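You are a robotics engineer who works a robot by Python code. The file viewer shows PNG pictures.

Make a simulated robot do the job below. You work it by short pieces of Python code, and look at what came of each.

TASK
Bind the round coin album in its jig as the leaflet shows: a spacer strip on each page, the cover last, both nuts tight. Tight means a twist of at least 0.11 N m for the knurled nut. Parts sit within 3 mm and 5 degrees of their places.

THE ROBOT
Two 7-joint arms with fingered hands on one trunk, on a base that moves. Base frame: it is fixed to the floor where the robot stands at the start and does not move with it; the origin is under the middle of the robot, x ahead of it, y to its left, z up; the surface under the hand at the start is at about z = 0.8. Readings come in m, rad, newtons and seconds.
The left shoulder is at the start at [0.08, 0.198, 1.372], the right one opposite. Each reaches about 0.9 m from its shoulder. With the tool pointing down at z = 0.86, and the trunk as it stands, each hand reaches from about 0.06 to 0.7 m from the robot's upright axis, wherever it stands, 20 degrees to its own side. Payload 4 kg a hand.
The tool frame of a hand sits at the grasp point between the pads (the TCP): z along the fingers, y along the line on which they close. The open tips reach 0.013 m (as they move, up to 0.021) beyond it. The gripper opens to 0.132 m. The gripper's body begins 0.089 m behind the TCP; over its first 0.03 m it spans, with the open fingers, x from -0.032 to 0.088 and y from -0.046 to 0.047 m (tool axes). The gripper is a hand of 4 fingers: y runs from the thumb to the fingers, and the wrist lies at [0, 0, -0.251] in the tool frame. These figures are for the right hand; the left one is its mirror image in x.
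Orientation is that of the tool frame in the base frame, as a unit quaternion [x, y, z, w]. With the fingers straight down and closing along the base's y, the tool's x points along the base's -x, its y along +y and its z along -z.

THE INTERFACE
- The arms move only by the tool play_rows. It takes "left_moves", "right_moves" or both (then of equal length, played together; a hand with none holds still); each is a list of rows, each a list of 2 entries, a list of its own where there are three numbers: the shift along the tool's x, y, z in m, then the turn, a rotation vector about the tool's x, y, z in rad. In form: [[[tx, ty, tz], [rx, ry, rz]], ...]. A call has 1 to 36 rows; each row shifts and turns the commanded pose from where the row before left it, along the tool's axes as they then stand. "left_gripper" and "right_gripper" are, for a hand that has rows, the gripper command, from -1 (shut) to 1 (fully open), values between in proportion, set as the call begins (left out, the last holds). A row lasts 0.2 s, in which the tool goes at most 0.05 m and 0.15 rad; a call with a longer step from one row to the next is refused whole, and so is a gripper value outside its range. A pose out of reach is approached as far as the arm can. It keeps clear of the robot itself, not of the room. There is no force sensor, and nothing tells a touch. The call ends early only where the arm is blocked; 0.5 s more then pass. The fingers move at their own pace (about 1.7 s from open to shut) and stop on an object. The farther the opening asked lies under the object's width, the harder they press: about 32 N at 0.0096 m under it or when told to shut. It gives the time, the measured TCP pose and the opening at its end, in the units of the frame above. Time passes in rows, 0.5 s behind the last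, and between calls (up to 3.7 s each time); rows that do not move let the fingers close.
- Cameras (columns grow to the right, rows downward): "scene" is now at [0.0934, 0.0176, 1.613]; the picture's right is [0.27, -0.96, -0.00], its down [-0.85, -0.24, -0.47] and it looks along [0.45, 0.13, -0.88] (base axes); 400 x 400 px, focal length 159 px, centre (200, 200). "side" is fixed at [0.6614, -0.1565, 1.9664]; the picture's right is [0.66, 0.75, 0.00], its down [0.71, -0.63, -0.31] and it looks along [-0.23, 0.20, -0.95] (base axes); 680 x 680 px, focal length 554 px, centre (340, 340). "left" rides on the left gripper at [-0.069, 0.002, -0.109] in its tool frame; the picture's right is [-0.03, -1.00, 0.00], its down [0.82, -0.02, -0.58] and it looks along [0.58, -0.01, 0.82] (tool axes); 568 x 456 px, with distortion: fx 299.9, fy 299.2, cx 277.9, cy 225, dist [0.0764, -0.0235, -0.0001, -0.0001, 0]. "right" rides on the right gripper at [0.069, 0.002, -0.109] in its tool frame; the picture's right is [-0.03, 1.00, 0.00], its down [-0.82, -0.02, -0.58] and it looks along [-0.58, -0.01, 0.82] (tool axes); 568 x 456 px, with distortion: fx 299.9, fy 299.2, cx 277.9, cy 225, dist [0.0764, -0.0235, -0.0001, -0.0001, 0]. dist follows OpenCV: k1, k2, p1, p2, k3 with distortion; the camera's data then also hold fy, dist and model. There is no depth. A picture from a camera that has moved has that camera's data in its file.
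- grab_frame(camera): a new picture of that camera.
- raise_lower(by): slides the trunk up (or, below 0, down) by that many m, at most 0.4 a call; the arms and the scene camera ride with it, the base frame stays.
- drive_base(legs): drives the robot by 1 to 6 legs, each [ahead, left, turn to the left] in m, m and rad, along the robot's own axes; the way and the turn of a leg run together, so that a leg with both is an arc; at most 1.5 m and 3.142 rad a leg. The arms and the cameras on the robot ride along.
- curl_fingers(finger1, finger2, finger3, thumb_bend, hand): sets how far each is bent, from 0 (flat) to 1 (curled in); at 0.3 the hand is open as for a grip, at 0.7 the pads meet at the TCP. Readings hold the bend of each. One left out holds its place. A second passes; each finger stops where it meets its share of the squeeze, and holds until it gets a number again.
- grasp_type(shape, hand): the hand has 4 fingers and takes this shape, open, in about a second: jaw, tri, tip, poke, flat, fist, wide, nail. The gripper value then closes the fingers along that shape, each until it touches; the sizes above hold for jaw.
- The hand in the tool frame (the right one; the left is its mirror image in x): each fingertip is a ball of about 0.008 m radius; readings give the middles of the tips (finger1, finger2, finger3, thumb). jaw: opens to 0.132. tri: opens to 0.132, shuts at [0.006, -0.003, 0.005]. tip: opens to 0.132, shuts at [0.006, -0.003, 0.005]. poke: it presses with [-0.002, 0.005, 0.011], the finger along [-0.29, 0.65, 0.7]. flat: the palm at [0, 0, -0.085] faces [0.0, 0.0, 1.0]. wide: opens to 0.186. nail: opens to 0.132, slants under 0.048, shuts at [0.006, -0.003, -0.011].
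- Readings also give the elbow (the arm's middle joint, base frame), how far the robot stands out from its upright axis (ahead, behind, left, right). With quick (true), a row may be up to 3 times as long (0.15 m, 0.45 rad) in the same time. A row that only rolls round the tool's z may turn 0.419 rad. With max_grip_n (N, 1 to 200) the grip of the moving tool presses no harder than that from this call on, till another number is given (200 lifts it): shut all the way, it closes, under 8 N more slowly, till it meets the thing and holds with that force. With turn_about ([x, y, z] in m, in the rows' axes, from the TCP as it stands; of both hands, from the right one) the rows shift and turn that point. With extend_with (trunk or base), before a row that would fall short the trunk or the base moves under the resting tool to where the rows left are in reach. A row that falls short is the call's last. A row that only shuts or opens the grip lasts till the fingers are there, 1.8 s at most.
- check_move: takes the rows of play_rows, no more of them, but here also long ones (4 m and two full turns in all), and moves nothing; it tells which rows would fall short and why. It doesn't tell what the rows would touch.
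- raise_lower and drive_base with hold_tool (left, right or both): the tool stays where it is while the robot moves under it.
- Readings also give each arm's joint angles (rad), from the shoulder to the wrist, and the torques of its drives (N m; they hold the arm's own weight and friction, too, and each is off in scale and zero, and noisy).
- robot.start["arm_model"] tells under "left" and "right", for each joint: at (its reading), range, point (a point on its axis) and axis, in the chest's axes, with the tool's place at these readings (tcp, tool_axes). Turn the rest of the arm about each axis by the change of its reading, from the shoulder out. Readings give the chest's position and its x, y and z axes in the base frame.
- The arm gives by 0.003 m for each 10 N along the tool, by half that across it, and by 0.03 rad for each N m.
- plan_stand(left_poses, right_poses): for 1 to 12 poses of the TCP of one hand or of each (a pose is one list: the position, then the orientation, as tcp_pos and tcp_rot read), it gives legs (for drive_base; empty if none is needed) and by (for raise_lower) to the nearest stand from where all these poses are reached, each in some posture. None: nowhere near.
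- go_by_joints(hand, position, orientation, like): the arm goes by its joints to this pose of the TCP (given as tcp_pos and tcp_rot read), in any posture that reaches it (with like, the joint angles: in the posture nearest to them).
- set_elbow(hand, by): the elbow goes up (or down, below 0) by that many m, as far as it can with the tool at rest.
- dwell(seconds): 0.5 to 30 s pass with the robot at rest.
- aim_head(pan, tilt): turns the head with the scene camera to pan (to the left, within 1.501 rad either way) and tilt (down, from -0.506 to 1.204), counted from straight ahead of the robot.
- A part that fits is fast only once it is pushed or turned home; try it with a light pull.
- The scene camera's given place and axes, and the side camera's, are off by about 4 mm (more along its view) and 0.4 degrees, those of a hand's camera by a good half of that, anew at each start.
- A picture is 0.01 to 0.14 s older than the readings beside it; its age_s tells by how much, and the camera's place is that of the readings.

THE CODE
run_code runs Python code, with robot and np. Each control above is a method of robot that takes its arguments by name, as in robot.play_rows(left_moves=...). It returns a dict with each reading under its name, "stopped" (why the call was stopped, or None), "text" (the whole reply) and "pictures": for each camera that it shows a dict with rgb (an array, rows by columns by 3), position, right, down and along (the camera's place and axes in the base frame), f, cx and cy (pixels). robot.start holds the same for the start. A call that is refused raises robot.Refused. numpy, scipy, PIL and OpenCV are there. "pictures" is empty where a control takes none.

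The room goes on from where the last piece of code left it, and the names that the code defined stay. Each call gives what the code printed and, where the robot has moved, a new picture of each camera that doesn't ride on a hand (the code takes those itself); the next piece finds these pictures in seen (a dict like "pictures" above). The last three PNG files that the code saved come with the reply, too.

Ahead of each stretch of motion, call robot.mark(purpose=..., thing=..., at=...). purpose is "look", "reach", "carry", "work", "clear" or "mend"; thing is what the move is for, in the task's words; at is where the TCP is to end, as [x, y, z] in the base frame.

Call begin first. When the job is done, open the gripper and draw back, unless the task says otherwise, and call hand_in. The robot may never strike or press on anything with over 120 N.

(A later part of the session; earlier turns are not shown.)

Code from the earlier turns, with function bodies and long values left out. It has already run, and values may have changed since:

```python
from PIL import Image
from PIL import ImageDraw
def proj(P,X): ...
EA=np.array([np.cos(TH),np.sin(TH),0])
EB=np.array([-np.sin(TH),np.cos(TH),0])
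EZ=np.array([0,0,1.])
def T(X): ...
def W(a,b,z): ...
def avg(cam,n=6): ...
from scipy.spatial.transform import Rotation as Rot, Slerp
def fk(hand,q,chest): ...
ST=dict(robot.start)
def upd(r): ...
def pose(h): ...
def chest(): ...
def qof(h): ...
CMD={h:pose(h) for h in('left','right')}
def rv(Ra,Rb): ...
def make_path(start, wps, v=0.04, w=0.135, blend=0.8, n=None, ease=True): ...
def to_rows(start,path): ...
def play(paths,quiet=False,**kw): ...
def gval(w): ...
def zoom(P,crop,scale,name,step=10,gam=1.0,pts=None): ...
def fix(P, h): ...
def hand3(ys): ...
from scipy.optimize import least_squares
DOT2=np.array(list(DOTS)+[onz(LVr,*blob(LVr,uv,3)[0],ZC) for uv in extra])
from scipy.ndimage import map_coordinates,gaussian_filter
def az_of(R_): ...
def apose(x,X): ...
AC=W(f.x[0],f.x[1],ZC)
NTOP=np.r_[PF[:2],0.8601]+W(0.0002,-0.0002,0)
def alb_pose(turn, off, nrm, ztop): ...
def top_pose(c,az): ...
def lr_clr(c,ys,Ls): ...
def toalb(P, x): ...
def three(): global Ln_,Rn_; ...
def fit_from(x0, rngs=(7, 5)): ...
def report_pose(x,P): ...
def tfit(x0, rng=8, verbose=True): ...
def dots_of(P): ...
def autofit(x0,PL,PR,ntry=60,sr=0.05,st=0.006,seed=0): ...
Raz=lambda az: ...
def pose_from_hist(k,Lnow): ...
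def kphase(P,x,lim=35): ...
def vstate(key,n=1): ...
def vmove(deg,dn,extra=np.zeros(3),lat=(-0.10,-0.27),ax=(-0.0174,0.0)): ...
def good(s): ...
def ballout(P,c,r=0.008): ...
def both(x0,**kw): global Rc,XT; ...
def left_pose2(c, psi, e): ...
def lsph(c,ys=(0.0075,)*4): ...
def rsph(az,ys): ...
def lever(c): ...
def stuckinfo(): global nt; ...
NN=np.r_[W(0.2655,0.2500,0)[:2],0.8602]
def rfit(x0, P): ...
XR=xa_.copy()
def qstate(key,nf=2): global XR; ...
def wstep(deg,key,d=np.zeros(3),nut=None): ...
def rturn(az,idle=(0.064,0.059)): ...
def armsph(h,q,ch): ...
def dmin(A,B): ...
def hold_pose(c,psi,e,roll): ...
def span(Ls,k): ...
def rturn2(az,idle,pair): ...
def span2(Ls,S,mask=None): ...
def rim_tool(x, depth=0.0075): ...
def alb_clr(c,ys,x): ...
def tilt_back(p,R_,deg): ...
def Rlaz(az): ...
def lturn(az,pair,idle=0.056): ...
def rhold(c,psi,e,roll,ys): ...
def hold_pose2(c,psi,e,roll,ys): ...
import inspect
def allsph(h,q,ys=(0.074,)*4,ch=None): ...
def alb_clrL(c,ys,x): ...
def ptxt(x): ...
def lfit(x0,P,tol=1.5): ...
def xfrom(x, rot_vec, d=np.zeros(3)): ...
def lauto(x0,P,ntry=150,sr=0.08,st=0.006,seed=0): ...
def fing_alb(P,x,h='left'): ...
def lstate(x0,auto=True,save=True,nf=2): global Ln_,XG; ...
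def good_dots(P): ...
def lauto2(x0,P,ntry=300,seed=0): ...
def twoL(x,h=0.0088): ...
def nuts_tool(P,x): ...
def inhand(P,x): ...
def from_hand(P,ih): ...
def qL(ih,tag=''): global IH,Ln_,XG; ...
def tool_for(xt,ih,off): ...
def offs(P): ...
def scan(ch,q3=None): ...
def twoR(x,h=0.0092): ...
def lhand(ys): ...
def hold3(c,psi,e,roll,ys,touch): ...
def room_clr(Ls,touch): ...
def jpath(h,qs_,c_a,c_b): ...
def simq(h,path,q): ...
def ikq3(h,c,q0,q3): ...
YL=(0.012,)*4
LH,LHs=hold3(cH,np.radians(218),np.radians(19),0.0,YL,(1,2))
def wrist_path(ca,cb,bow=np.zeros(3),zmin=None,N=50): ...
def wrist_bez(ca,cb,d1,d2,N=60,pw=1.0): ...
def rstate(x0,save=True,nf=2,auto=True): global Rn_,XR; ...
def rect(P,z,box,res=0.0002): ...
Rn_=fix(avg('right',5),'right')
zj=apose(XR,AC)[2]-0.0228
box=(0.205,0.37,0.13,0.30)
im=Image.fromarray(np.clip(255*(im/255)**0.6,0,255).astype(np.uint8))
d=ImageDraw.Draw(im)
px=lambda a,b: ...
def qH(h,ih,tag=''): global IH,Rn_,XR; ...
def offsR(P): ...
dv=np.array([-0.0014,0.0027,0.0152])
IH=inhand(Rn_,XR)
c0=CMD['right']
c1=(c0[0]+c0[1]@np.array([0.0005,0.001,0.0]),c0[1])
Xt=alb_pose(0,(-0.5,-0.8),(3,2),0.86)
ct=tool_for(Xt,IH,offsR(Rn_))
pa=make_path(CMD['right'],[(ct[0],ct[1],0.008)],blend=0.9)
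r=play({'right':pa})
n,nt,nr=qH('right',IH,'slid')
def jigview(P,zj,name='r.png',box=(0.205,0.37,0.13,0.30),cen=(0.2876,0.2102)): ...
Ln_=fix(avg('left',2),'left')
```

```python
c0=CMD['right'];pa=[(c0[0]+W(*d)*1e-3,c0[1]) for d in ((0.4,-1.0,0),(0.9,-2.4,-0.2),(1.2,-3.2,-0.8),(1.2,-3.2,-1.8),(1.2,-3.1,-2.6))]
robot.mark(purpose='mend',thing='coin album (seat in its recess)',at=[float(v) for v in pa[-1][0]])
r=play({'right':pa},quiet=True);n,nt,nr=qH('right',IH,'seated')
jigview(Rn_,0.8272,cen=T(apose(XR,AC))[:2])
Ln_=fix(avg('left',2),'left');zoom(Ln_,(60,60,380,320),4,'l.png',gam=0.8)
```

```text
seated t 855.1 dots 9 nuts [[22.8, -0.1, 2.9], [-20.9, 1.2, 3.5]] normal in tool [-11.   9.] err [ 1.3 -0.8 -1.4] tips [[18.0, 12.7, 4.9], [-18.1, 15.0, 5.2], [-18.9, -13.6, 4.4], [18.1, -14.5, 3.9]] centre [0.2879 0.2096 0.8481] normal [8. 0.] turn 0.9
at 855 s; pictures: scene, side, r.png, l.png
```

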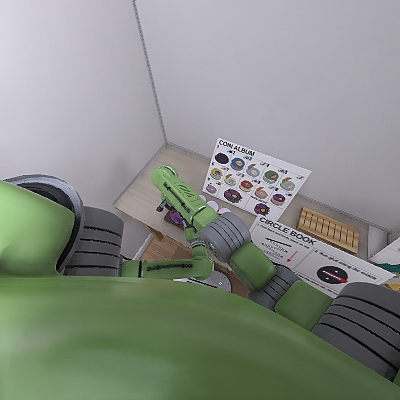

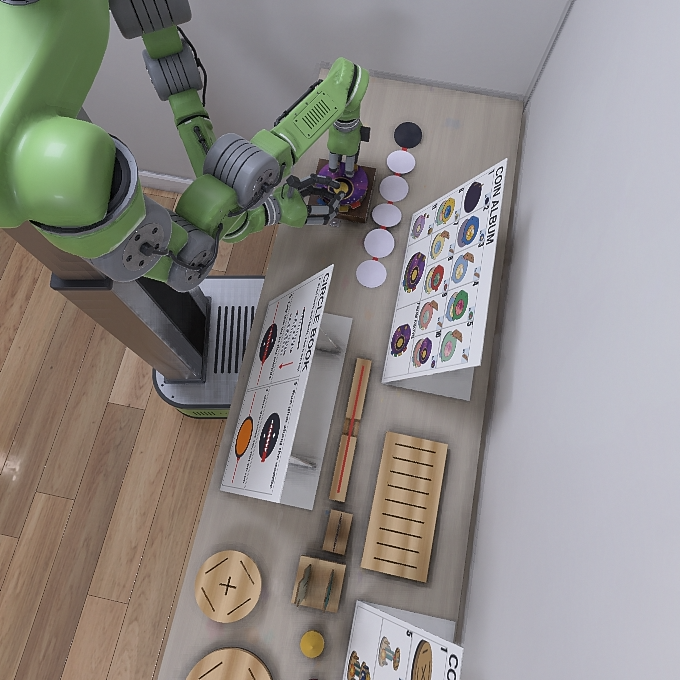

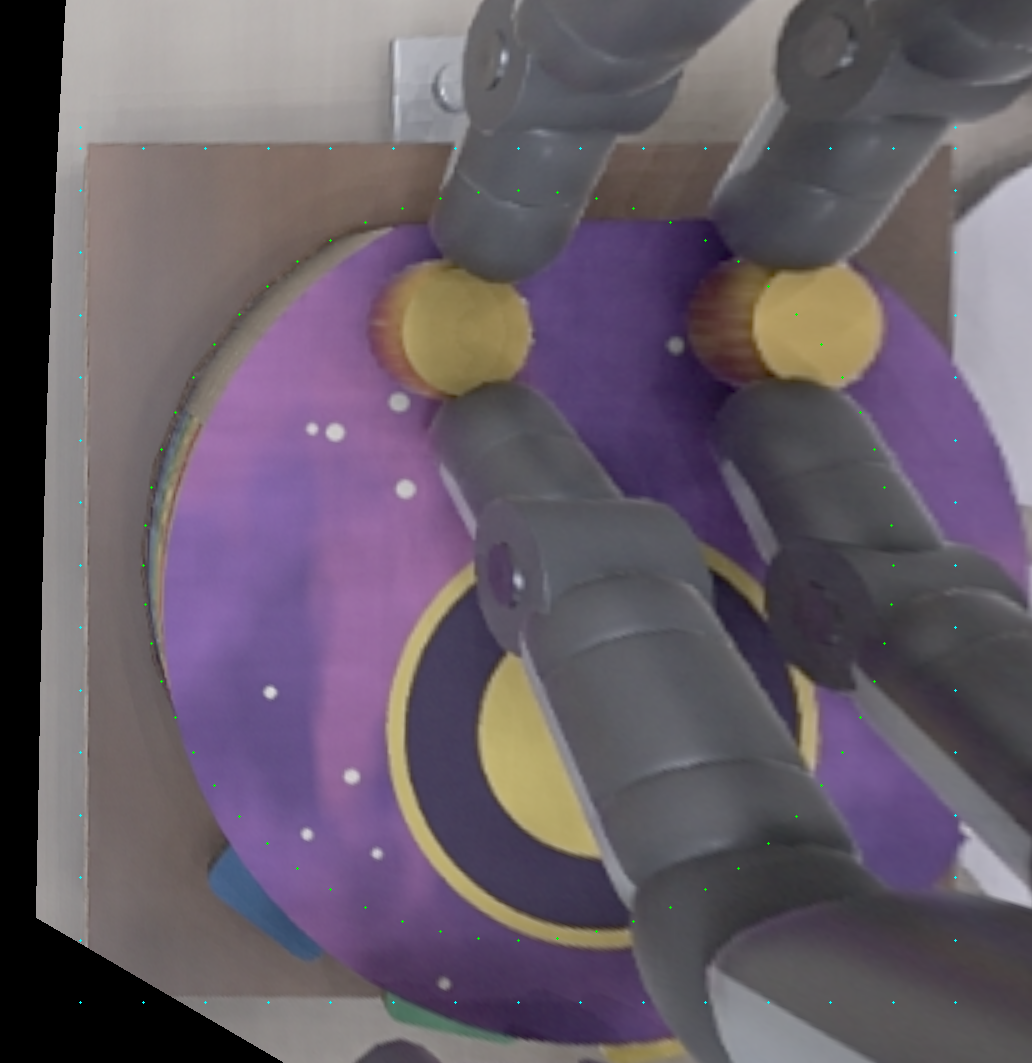

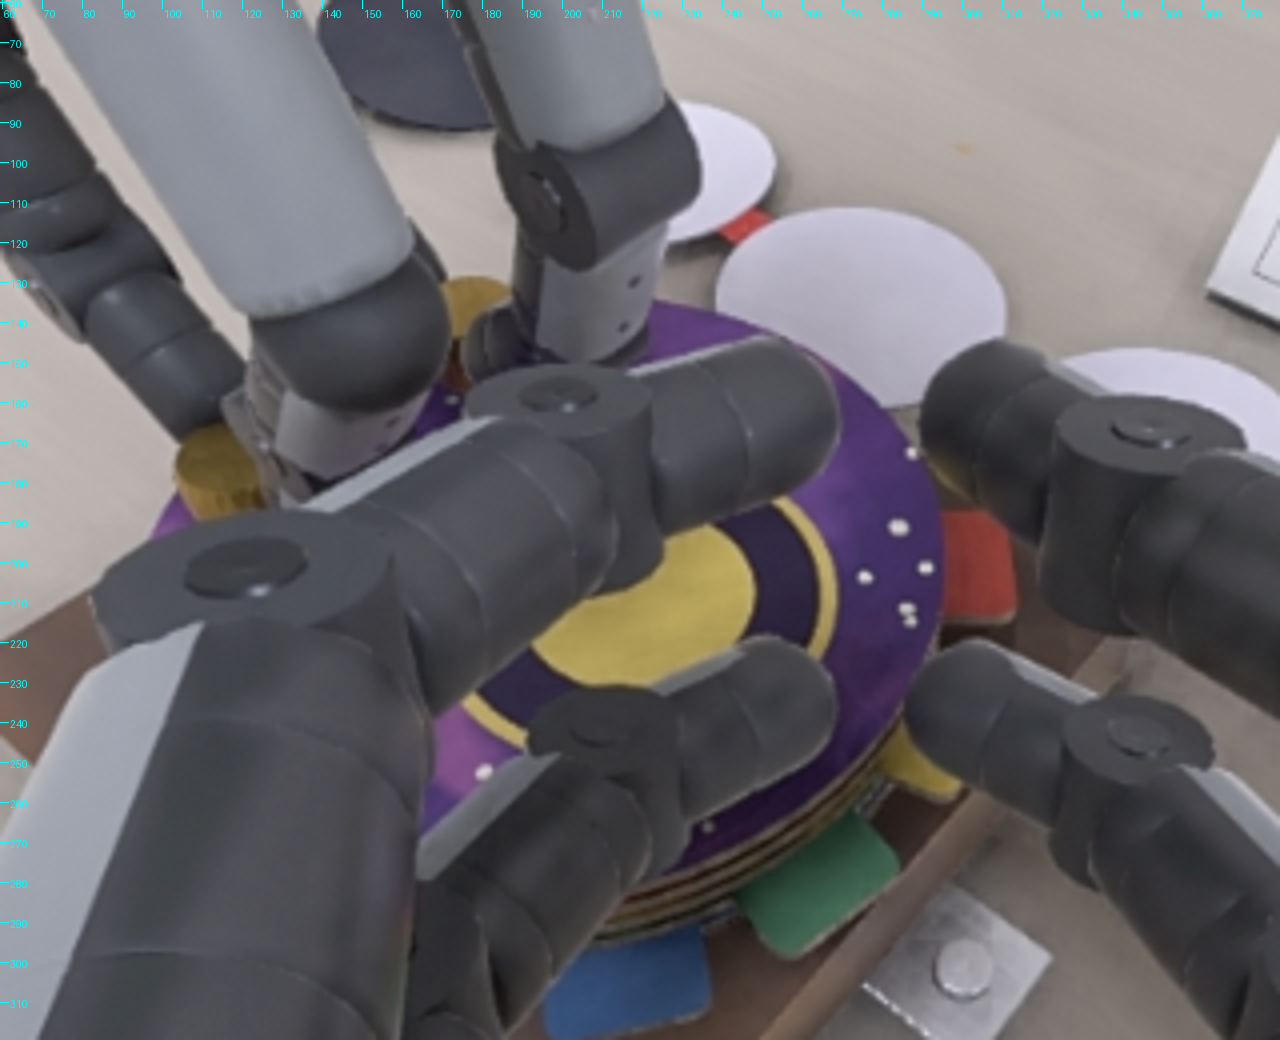

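```python
XSEAT=XR.copy();of=offsR(Rn_)
def pinch_tool(x,az,of,nz=0.0031):
    n=Rot.from_rotvec(x[:3]).apply(EZ);Rt=top_pose(np.zeros(3),az)[1]
    return apose(x,NN)-Rt@np.array([-0.0179,0,nz])-of[0],Rt@of[1].T
c0=CMD['right'];cp=pinch_tool(XR,168,of);print(T(cp[0]-c0[0]))
pa=make_path(c0,[(c0[0]+EZ*0.0005,c0[1],0.0005),(c0[0]+(cp[0]-c0[0])*0.3+EZ*0.004,c0[1]@Rot.from_rotvec(rv(c0[1],cp[1])*0.3).as_matrix(),0.012),(cp[0]+EZ*0.003,cp[1],0.014)],blend=0.7)
Ls=allsph('left',qof('left'),YL);print(len(pa),[lr_clr((c[0]+of[0],c[1]),(0.056,)*4,Ls)[0] for c in pa],[float(alb_clr((c[0]+of[0],c[1]),(0.056,)*4,XR)) for c in pa])
ck=robot.check_move(right_moves=to_rows(c0,pa))['text'];assert ck.startswith('every'),ck
robot.mark(purpose='reach',thing='second knurled nut',at=[float(v) for v in cp[0]])
r=play({'right':pa},right_gripper=gval(0.096),max_grip_n=200)
rstate(XR,nf=3)
Ln_=fix(avg('left',3),'left');zoom(Ln_,(60,60,380,320),4,'l.png',gam=0.8,pts=proj(Ln_,apose(XR,DOT2)))
```

```text
[-0.0403  0.004   0.0001]
7 [0.01, 0.01, 0.011, 0.011, 0.01, 0.011, 0.012] [1.3, 2.0, 3.6, 4.7, 4.7, 4.4, 4.3]
left tab [0.2855 0.1456 0.8881] err mm [0.2 2.3 0.8] mrad [-6. -1. -0.] w 0.0082 q [-1.19 -1.04  1.12  1.2   1.31  1.88 -0.3 ] clr (0.066, 'table', 4)
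right tab [0.2476 0.2511 0.8637] err mm [ 1.8 -1.7 -3.8] mrad [ -8. -11.  14.] w 0.0951 q [-1.03  0.28  1.14  0.02  0.53 -1.73  0.4 ] clr (0.11, 'table', 4)
t 858.5 chest [-0.0422 -0.0579  1.3441]
matched 13 of 50
dots 13 rms 0.14
centre [0.2868 0.2095 0.8478] normal [0. 2.] turn 1.0
tips in album frame (a,b,z,r) [[-44.2, 101.0, 10.4, 110.3], [-8.6, 93.6, 10.6, 94.0], [-34.0, -15.4, 9.7, 37.3], [-69.2, -7.5, 10.6, 69.6]] z [0.858  0.8582 0.8576 0.8584]
nuts [[-17.1, 0.8, 4.9], [-59.8, 10.5, 5.1]] normal in tool [-2.  3.] hand err [ 1.8 -1.7 -3.8] tips [[18.3, 55.4, 6.0], [-18.1, 56.2, 5.9], [-18.0, -55.7, 6.4], [18.1, -56.0, 5.5]]
at 858 s; pictures: scene, side, r.png, l.png
```

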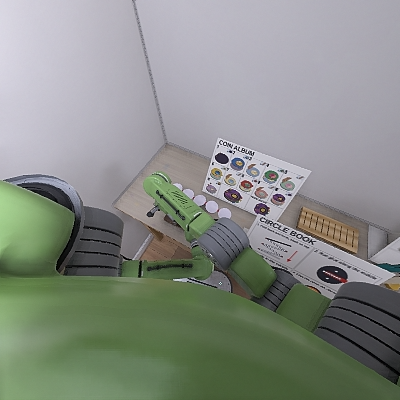

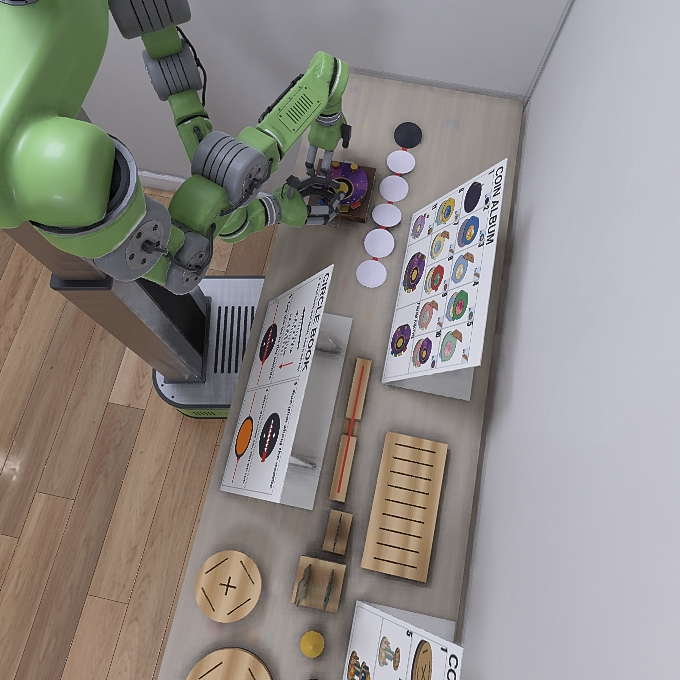

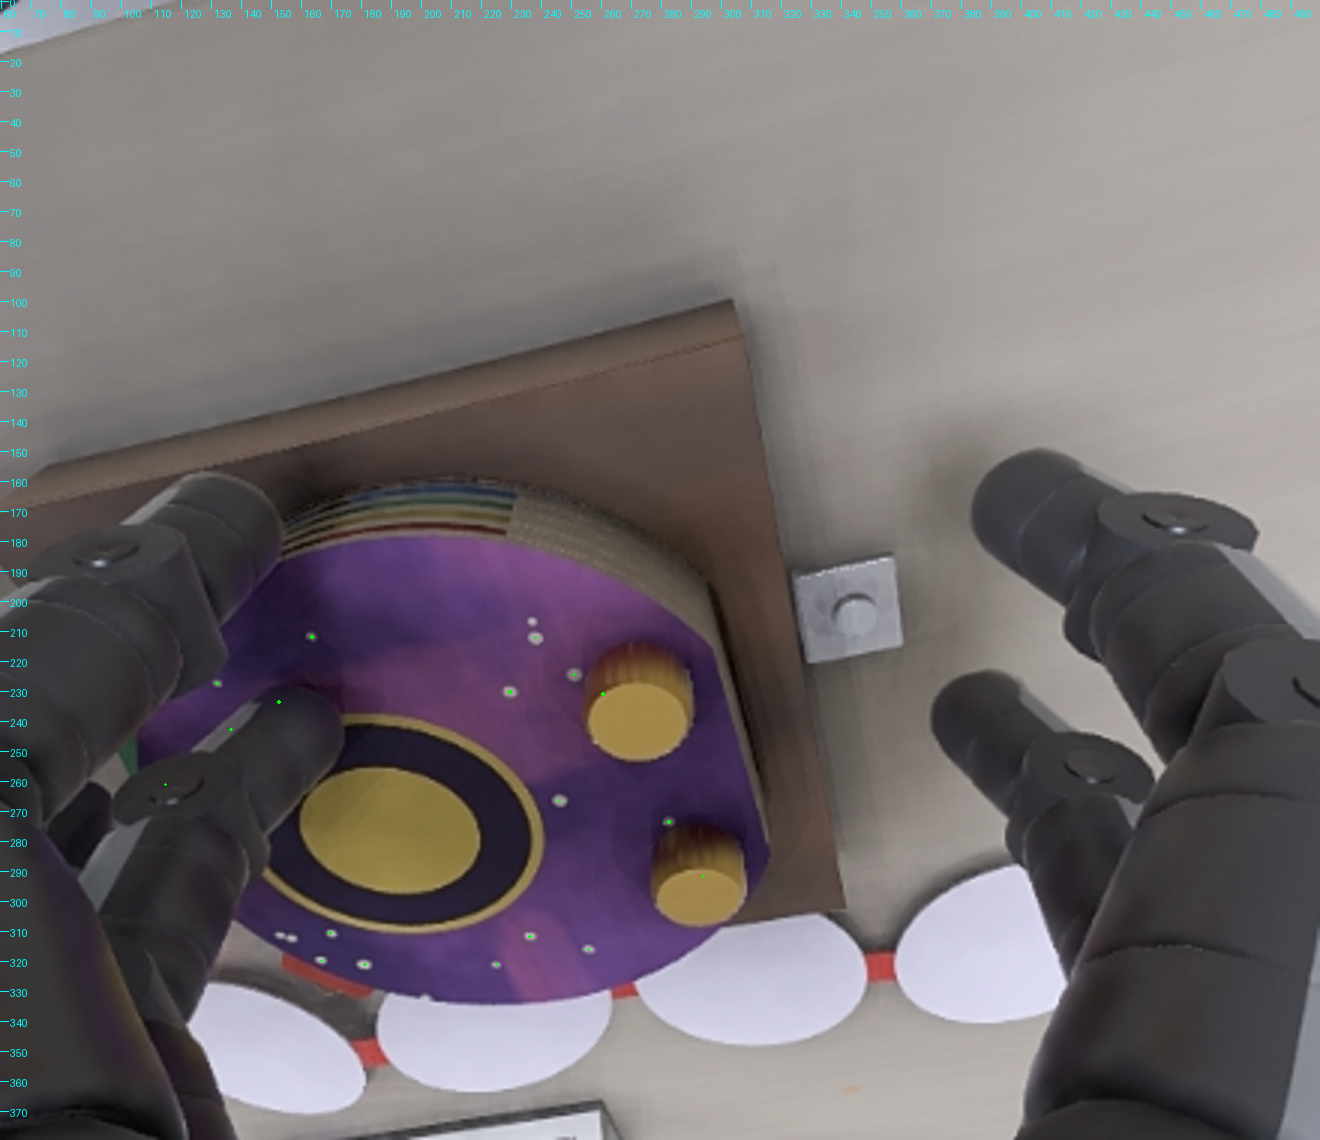

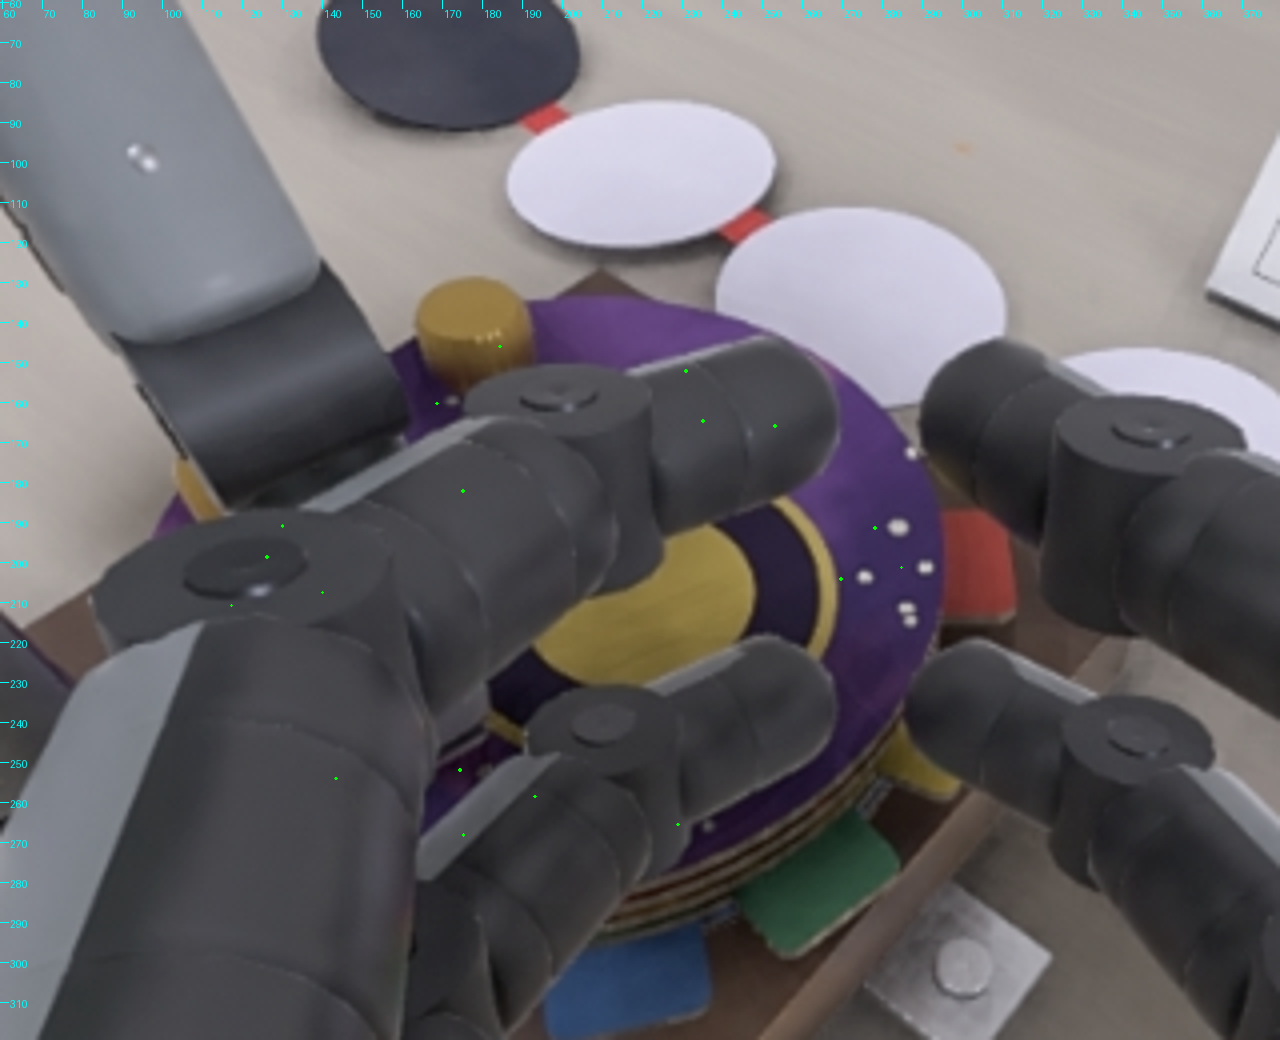

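```python
r=upd(robot.curl_fingers(finger2=0.61,finger3=0.61,hand='right'));print(r['stopped'],ST['right_bend'],ST['left_joint torques'],ST['right_joint torques'],ST['left_fingertips'])
TL0=np.array(ST['left_joint torques'])
rstate(XR,nf=3,auto=False)
def kn(P,x,c=NN):
    Pg=toalb(P,x);ph,am=kphase(Pg,np.r_[c,0,0]);return ph,am,az_of(Pg['toolR'])
print('near',kn(Rn_,XR),'far',kn(Rn_,XR,NTOP))
Ln_=fix(avg('left',3),'left');zoom(Ln_,(60,60,380,320),4,'l.png',gam=0.8,pts=proj(Ln_,apose(XR,DOT2)));print(np.round(good_dots(Ln_),1).tolist())
```

```text
None [0.41, 0.61, 0.61, 0.43] [0.39, -0.48, 7.7, 5.12, -0.99, -0.3, -0.01] [1.28, 14.06, 12.5, 6.63, 0.05, -0.14, -0.03] [[-0.0184, 0.0115, 0.0051], [0.0179, 0.0115, 0.0047], [0.0183, -0.0113, 0.0041], [-0.0197, -0.0115, 0.0056]]
dots 14 rms 0.29
centre [0.287  0.2095 0.8476] normal [0. 4.] turn 1.0
tips in album frame (a,b,z,r) [[-44.2, 101.1, 10.9, 110.4], [-16.2, 61.8, 12.3, 63.9], [-26.3, 16.2, 11.5, 30.9], [-69.4, -8.8, 11.5, 70.0]] z [0.8581 0.8597 0.8591 0.8592]
nuts [[-17.2, 0.8, 5.2], [-59.9, 10.5, 5.4]] normal in tool [-1.  6.] hand err [ 1.8 -1.7 -3.7] tips [[18.3, 55.4, 6.0], [-17.9, 23.5, 4.5], [-18.4, -23.2, 5.0], [17.9, -57.3, 4.8]]
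near (np.float64(9.179122546597998), np.float64(0.015559615442624802), np.float64(166.87579368775408)) far (np.float64(11.064446963950491), np.float64(0.012468589154315113), np.float64(166.87579368775408))
[[421.6, 91.9], [447.5, 98.2], [446.1, 103.0], [408.3, 104.8], [423.1, 106.2], [406.3, 108.0], [454.1, 110.9], [421.8, 116.0], [224.1, 132.5], [561.0, 143.4], [557.8, 144.2], [246.8, 145.1], [234.9, 148.1], [228.0, 150.0], [224.0, 151.0], [220.0, 152.1], [150.0, 167.3], [287.6, 168.0], [268.6, 169.4], [167.1, 170.3], [287.8, 172.4], [160.2, 174.2], [264.9, 176.9], [284.1, 191.3], [290.9, 201.4], [275.7, 203.7], [286.3, 212.2], [292.7, 223.2], [266.0, 229.1], [284.1, 237.3], [264.8, 245.1], [258.1, 250.8], [180.9, 252.4], [250.0, 254.9], [244.8, 257.8], [239.0, 261.0], [174.9, 262.1], [259.1, 262.4], [171.3, 265.2], [230.3, 268.9], [234.0, 312.1]]
at 860 s; pictures: scene, side, r.png, l.png
```

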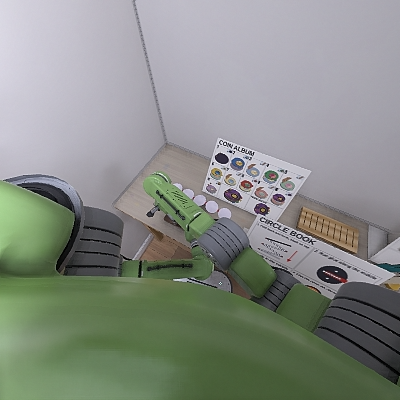

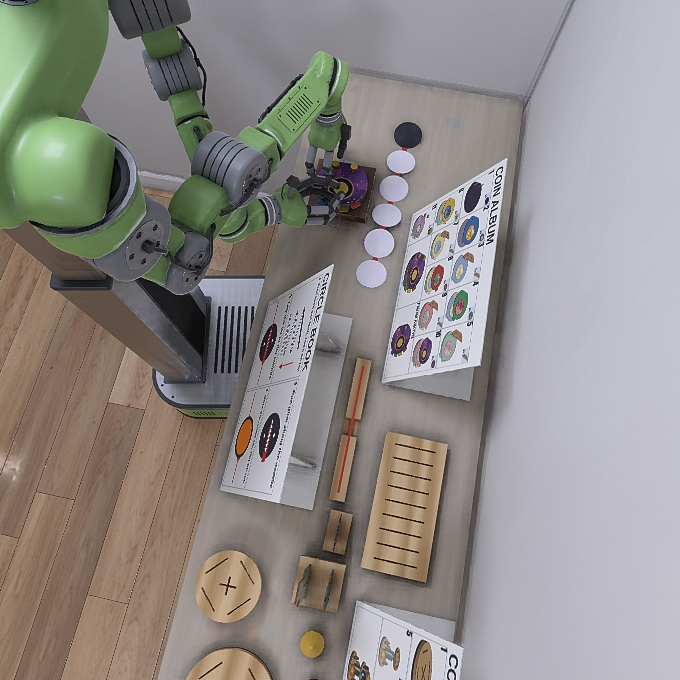

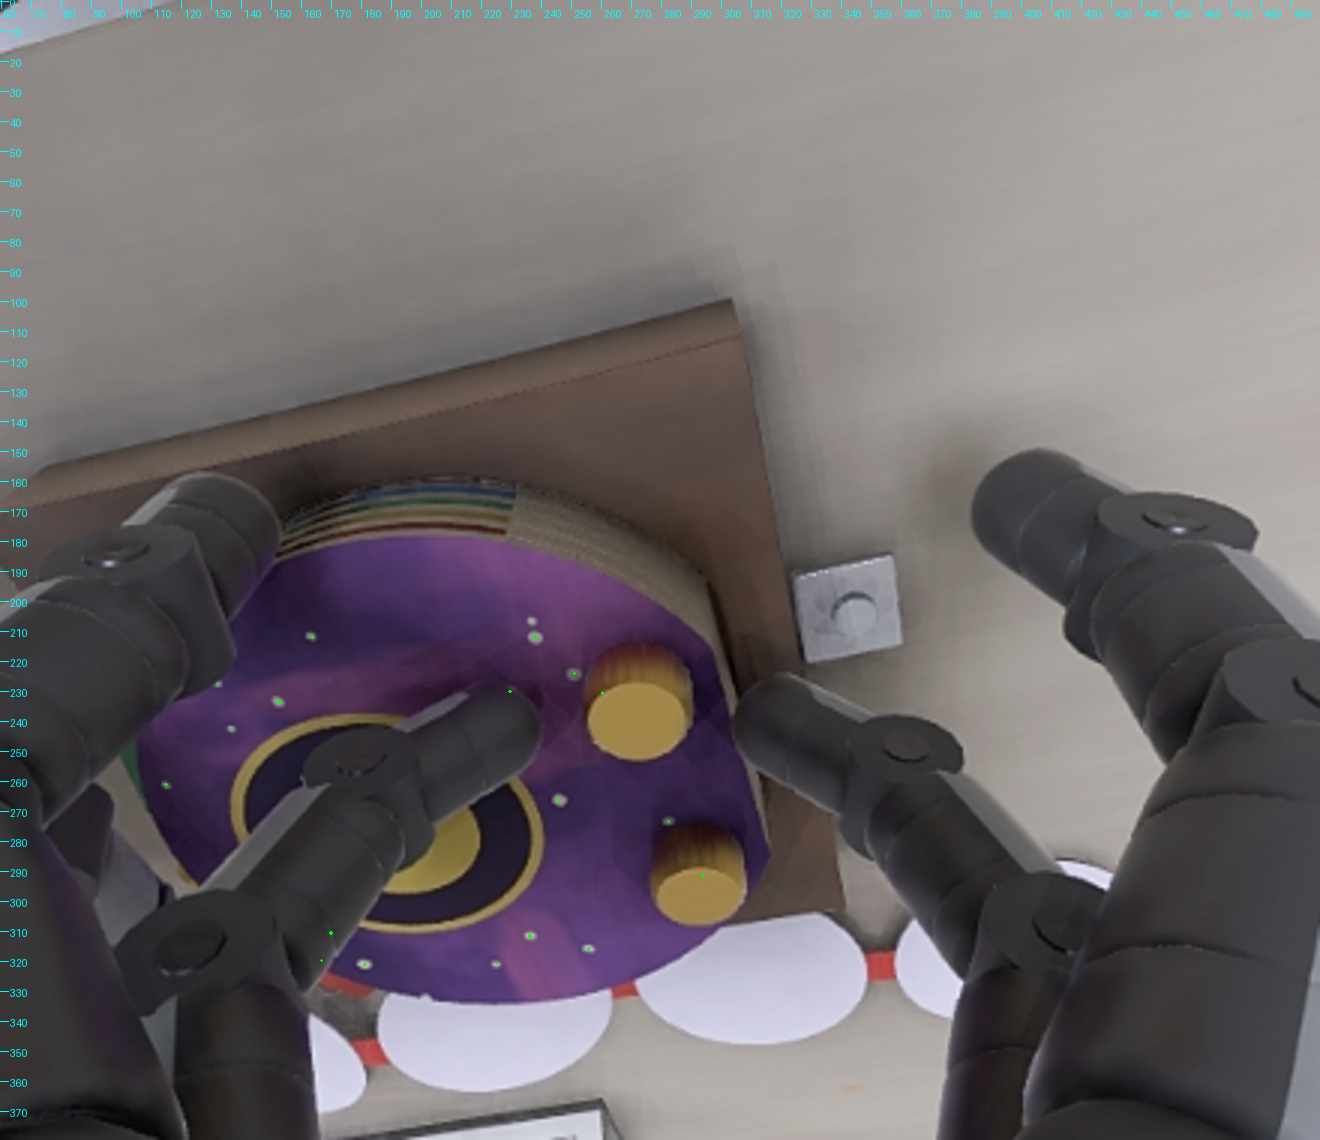

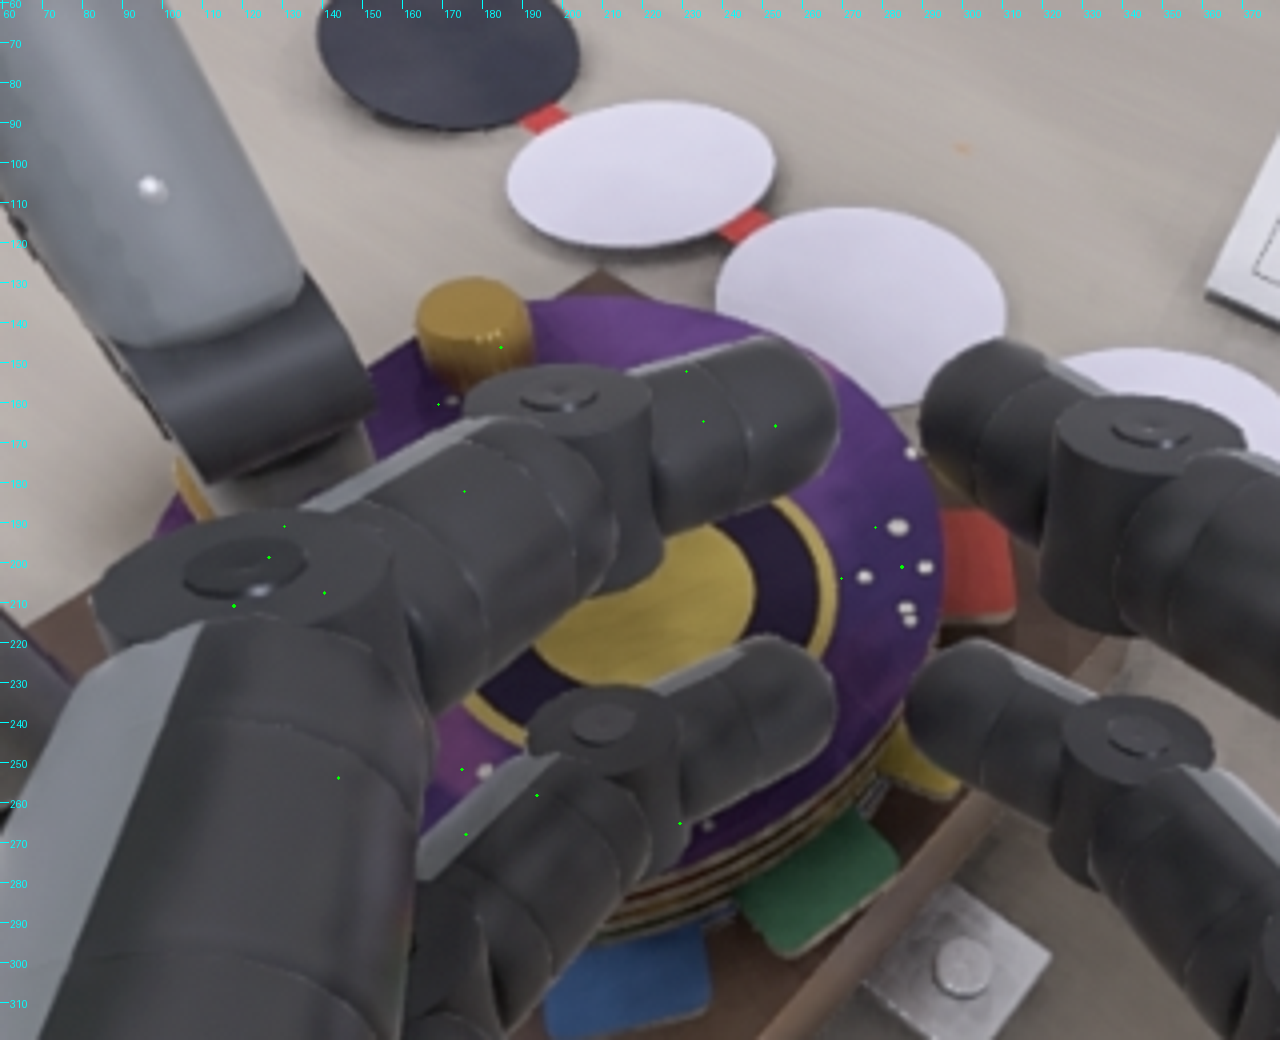

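```python
def lshift(P,x,tol=9):
    # album translation seen from the left camera, its orientation taken as known
    D=dots_of(P);d=np.zeros(3)
    uv=proj(P,apose(x,DOT2));dl=(D[None]-uv[:,None]).reshape(-1,2);dl=dl[np.abs(dl).max(1)<tol];sc=[np.exp(-(np.linalg.norm(dl-v,axis=1)/1.5)**2).sum() for v in dl];sh=dl[int(np.argmax(sc))]
    for t in (3,1.5,1.2):
        uv=proj(P,apose(x,DOT2)+d)+sh;sh=0;dd=np.linalg.norm(uv[:,None]-D[None],axis=2);o={i:D[dd[i].argmin()] for i in range(len(uv)) if dd[i].min()<t}
        f=least_squares(lambda y:np.r_[((proj(P,apose(x,DOT2[list(o)])+y)-np.array(list(o.values())))/0.35).ravel(),y/0.005],d,x_scale=0.001,loss='soft_l1');d=f.x
    print('left sees the album shifted by',np.round(1000*T(d),1),'dots',list(o),'sd',np.round(1000*np.sqrt(np.diag(np.linalg.inv(f.jac.T@f.jac))),1));return d
dL=lshift(Ln_,XR);xl=XR.copy();xl[3:6]+=dL;fing_alb(Ln_,xl)
zoom(Ln_,(60,60,380,320),4,'l.png',gam=0.8,pts=proj(Ln_,apose(xl,DOT2)))
ofL=offs(Ln_);print(T(ofL[0]))
LT=(LH[0]+(apose(xl,AC)-AC)-ofL[0],LH[1]);print(T(LT[0]-CMD['left'][0]))
def rsph(ys):
    P=Rn_;Pn,rr=hand3(ys);return P['toolp']+Pn@P['toolR'].T,rr
Rs=rsph((0.0554,0.023,0.023,0.057))
for dz in (0.004,0,-0.004):
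    Pn,rr=lhand(YL);Ls=(LT[0]+ofL[0]-dL+EZ*dz+Pn@LT[1].T,rr);D=np.linalg.norm(Ls[0][:,None]-Rs[0][None],axis=2)-Ls[1][:,None]-Rs[1][None];print(dz,D.min(),np.unravel_index(D.argmin(),D.shape))
```

```text
left sees the album shifted by [ 1.7 -3.2  0.9] dots [10, 11, 12, 13, 15] sd [0.1 0.4 0.5]
tips in album frame (a,b,z,r) [[-3.3, -48.0, 56.2, 48.1], [-12.9, -55.2, 22.0, 56.7], [0.3, -73.8, 21.7, 73.8], [11.4, -65.8, 57.2, 66.8]] z [0.905  0.8708 0.8706 0.9061]
[-0.0002 -0.0005  0.0019]
[ 0.0194  0.0227 -0.0141]
0.004 0.0013437831668171914 (np.int64(13), np.int64(63))
0 0.002123204114633603 (np.int64(14), np.int64(63))
-0.004 0.00337360138762117 (np.int64(14), np.int64(63))
at 860 s; pictures: l.png
```

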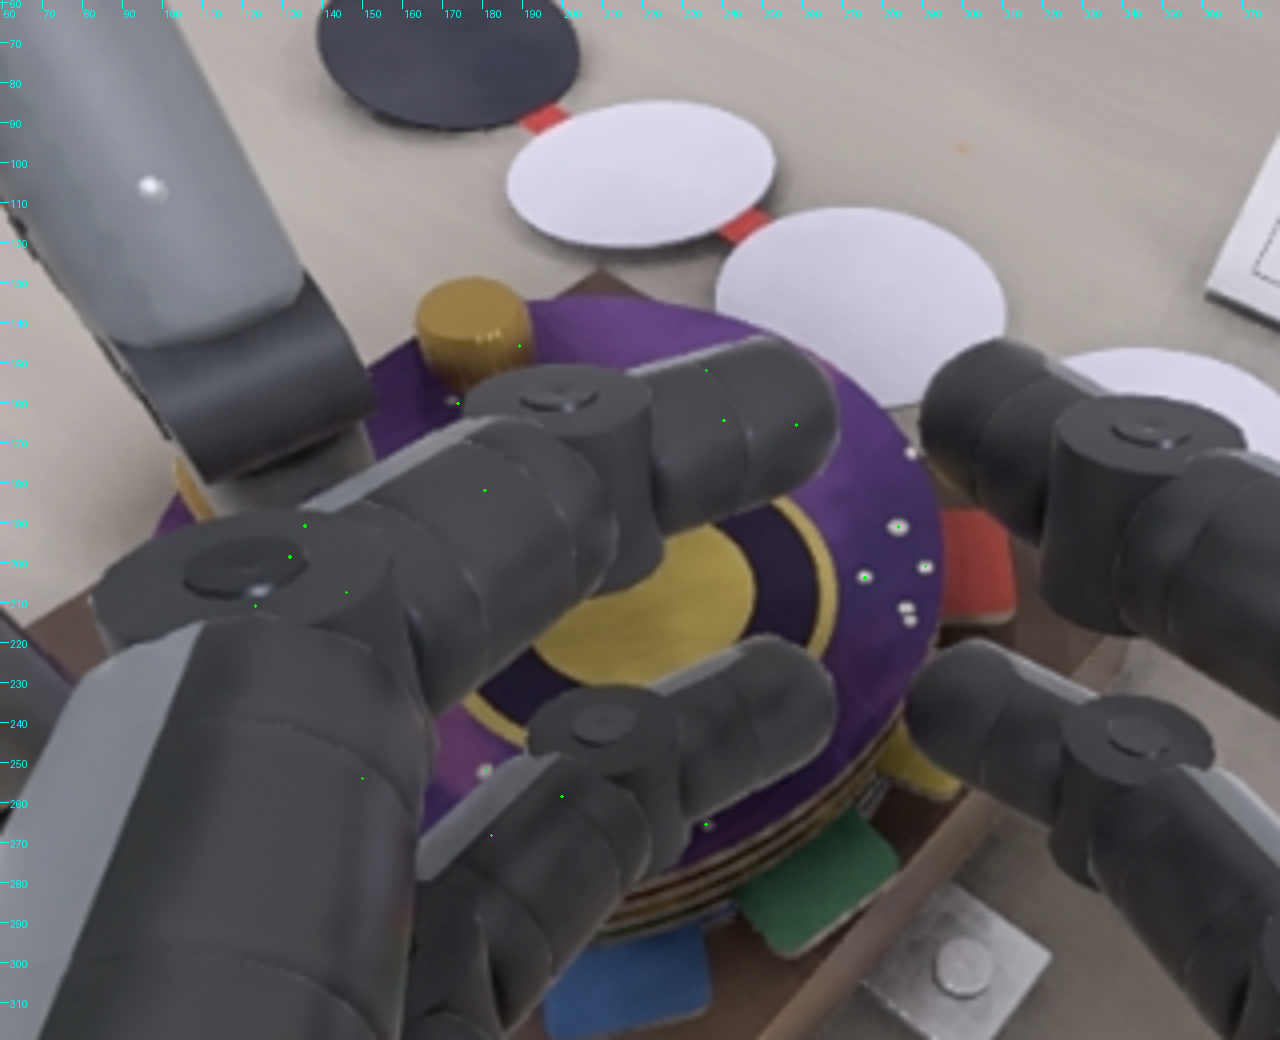

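```python
cp=pinch_tool(XR,157,offsR(Rn_));c0=CMD['right'];print(T(cp[0]-c0[0]))
paR=make_path(c0,[(cp[0],cp[1],0.002)],w=0.08,blend=0.6)
LT=(LT[0]+W(0.001,-0.0015,0),LT[1]);cl=CMD['left']
paL=make_path(cl,[(LT[0]+EZ*0.006,LT[1],0.009),(LT[0]-EZ*0.002,LT[1],0.0025)],blend=0.8);print(len(paR),len(paL))
N=len(paL);paR=paR+[paR[-1]]*(N-len(paR));Pn,rr=lhand(YL);Pr,rq=hand3((0.0554,0.023,0.023,0.057));of=offsR(Rn_)
print([round(float(dmin((a[0]+ofL[0]-dL+Pn@a[1].T,rr),(b[0]+of[0]+Pr@(b[1]@of[1]).T,rq))),3) for a,b in zip(paL,paR)])
ck=robot.check_move(left_moves=to_rows(cl,paL),right_moves=to_rows(c0,paR))['text'];print(ck[:300]);assert ck.startswith('every')
robot.mark(purpose='reach',thing='coin album (left fingertips steady the cover)',at=[float(v) for v in paL[-1][0]])
r=play({'left':paL,'right':paR})
def lforce(tqs=None):
    q=qof('left');t,Rt,pts,axs=fk('left',q,chest());pt=t+Rt@np.array([0.018,0,0.005]);J=np.cross(axs,pt-pts).T;d=np.array(ST['left_joint torques'])-TL0
    sd=np.array([.6,.8,.6,.4,.1,.1,.05]);F=np.linalg.lstsq(J.T/sd[:,None],d/sd,rcond=None)[0];print('left presses',np.round(T(F),1),'dtq',np.round(d,2),'tips',np.round(1000*np.array(ST['left_fingertips']),1).tolist());return F
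lforce();rstate(XR,nf=3)
Ln_=fix(avg('left',3),'left');zoom(Ln_,(100,80,420,320),4,'l.png',gam=0.8)
```

```text
[ 0.0005  0.0042 -0.0021]
5 10
[0.02, 0.019, 0.016, 0.013, 0.01, 0.008, 0.008, 0.008, 0.008, 0.008]
every row is in reach
left fingertips at the last pose, as now bent (base frame): [[0.136, 0.328, 0.887], [0.133, 0.317, 0.852], [0.157, 0.311, 0.852], [0.16, 0.322, 0.887]]
right fingertips at the last pose, as now bent (base frame): [[0.014, 0.404, 0.857], [0.057, 0.38, 0.858], [0.068, 0.336, 0.85
left tab [0.3049 0.1648 0.8738] err mm [-0.8  0.3  2.6] mrad [-6. -7. -3.] w 0.0082 q [-1.03 -1.    1.05  1.18  1.35  1.68 -0.22] clr (0.049, 'table', 4)
right tab [0.2485 0.2552 0.8648] err mm [ 2.2 -1.7 -0.6] mrad [ -9. -10.   6.] w 0.0971 q [-1.02  0.32  1.1   0.02  0.53 -1.72  0.58] clr (0.109, 'table', 4)
t 861.8 chest [-0.0436 -0.0574  1.3429]
left presses [-2.  -0.9 -3.6] dtq [-0.25 -1.08 -1.45 -1.23  1.03  0.31  0.  ] tips [[-18.4, 11.5, 5.1], [17.9, 11.5, 4.7], [18.3, -11.3, 4.1], [-19.7, -11.5, 5.6]]
matched 14 of 51
dots 14 rms 0.16
centre [0.2875 0.2089 0.8473] normal [6. 4.] turn 1.1
tips in album frame (a,b,z,r) [[-33.0, 105.6, 10.0, 110.6], [-12.7, 61.8, 11.4, 63.1], [-31.0, 18.8, 10.8, 36.2], [-77.9, 2.2, 11.0, 77.9]] z [0.8571 0.8586 0.8583 0.8588]
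nuts [[-18.1, -0.4, 4.5], [-58.3, 17.0, 4.6]] normal in tool [1. 2.] hand err [ 2.2 -1.7 -0.6] tips [[18.3, 55.4, 6.0], [-17.9, 23.5, 4.5], [-18.4, -23.2, 5.0], [17.9, -57.3, 4.8]]
at 864 s; pictures: scene, side, r.png, l.png
```

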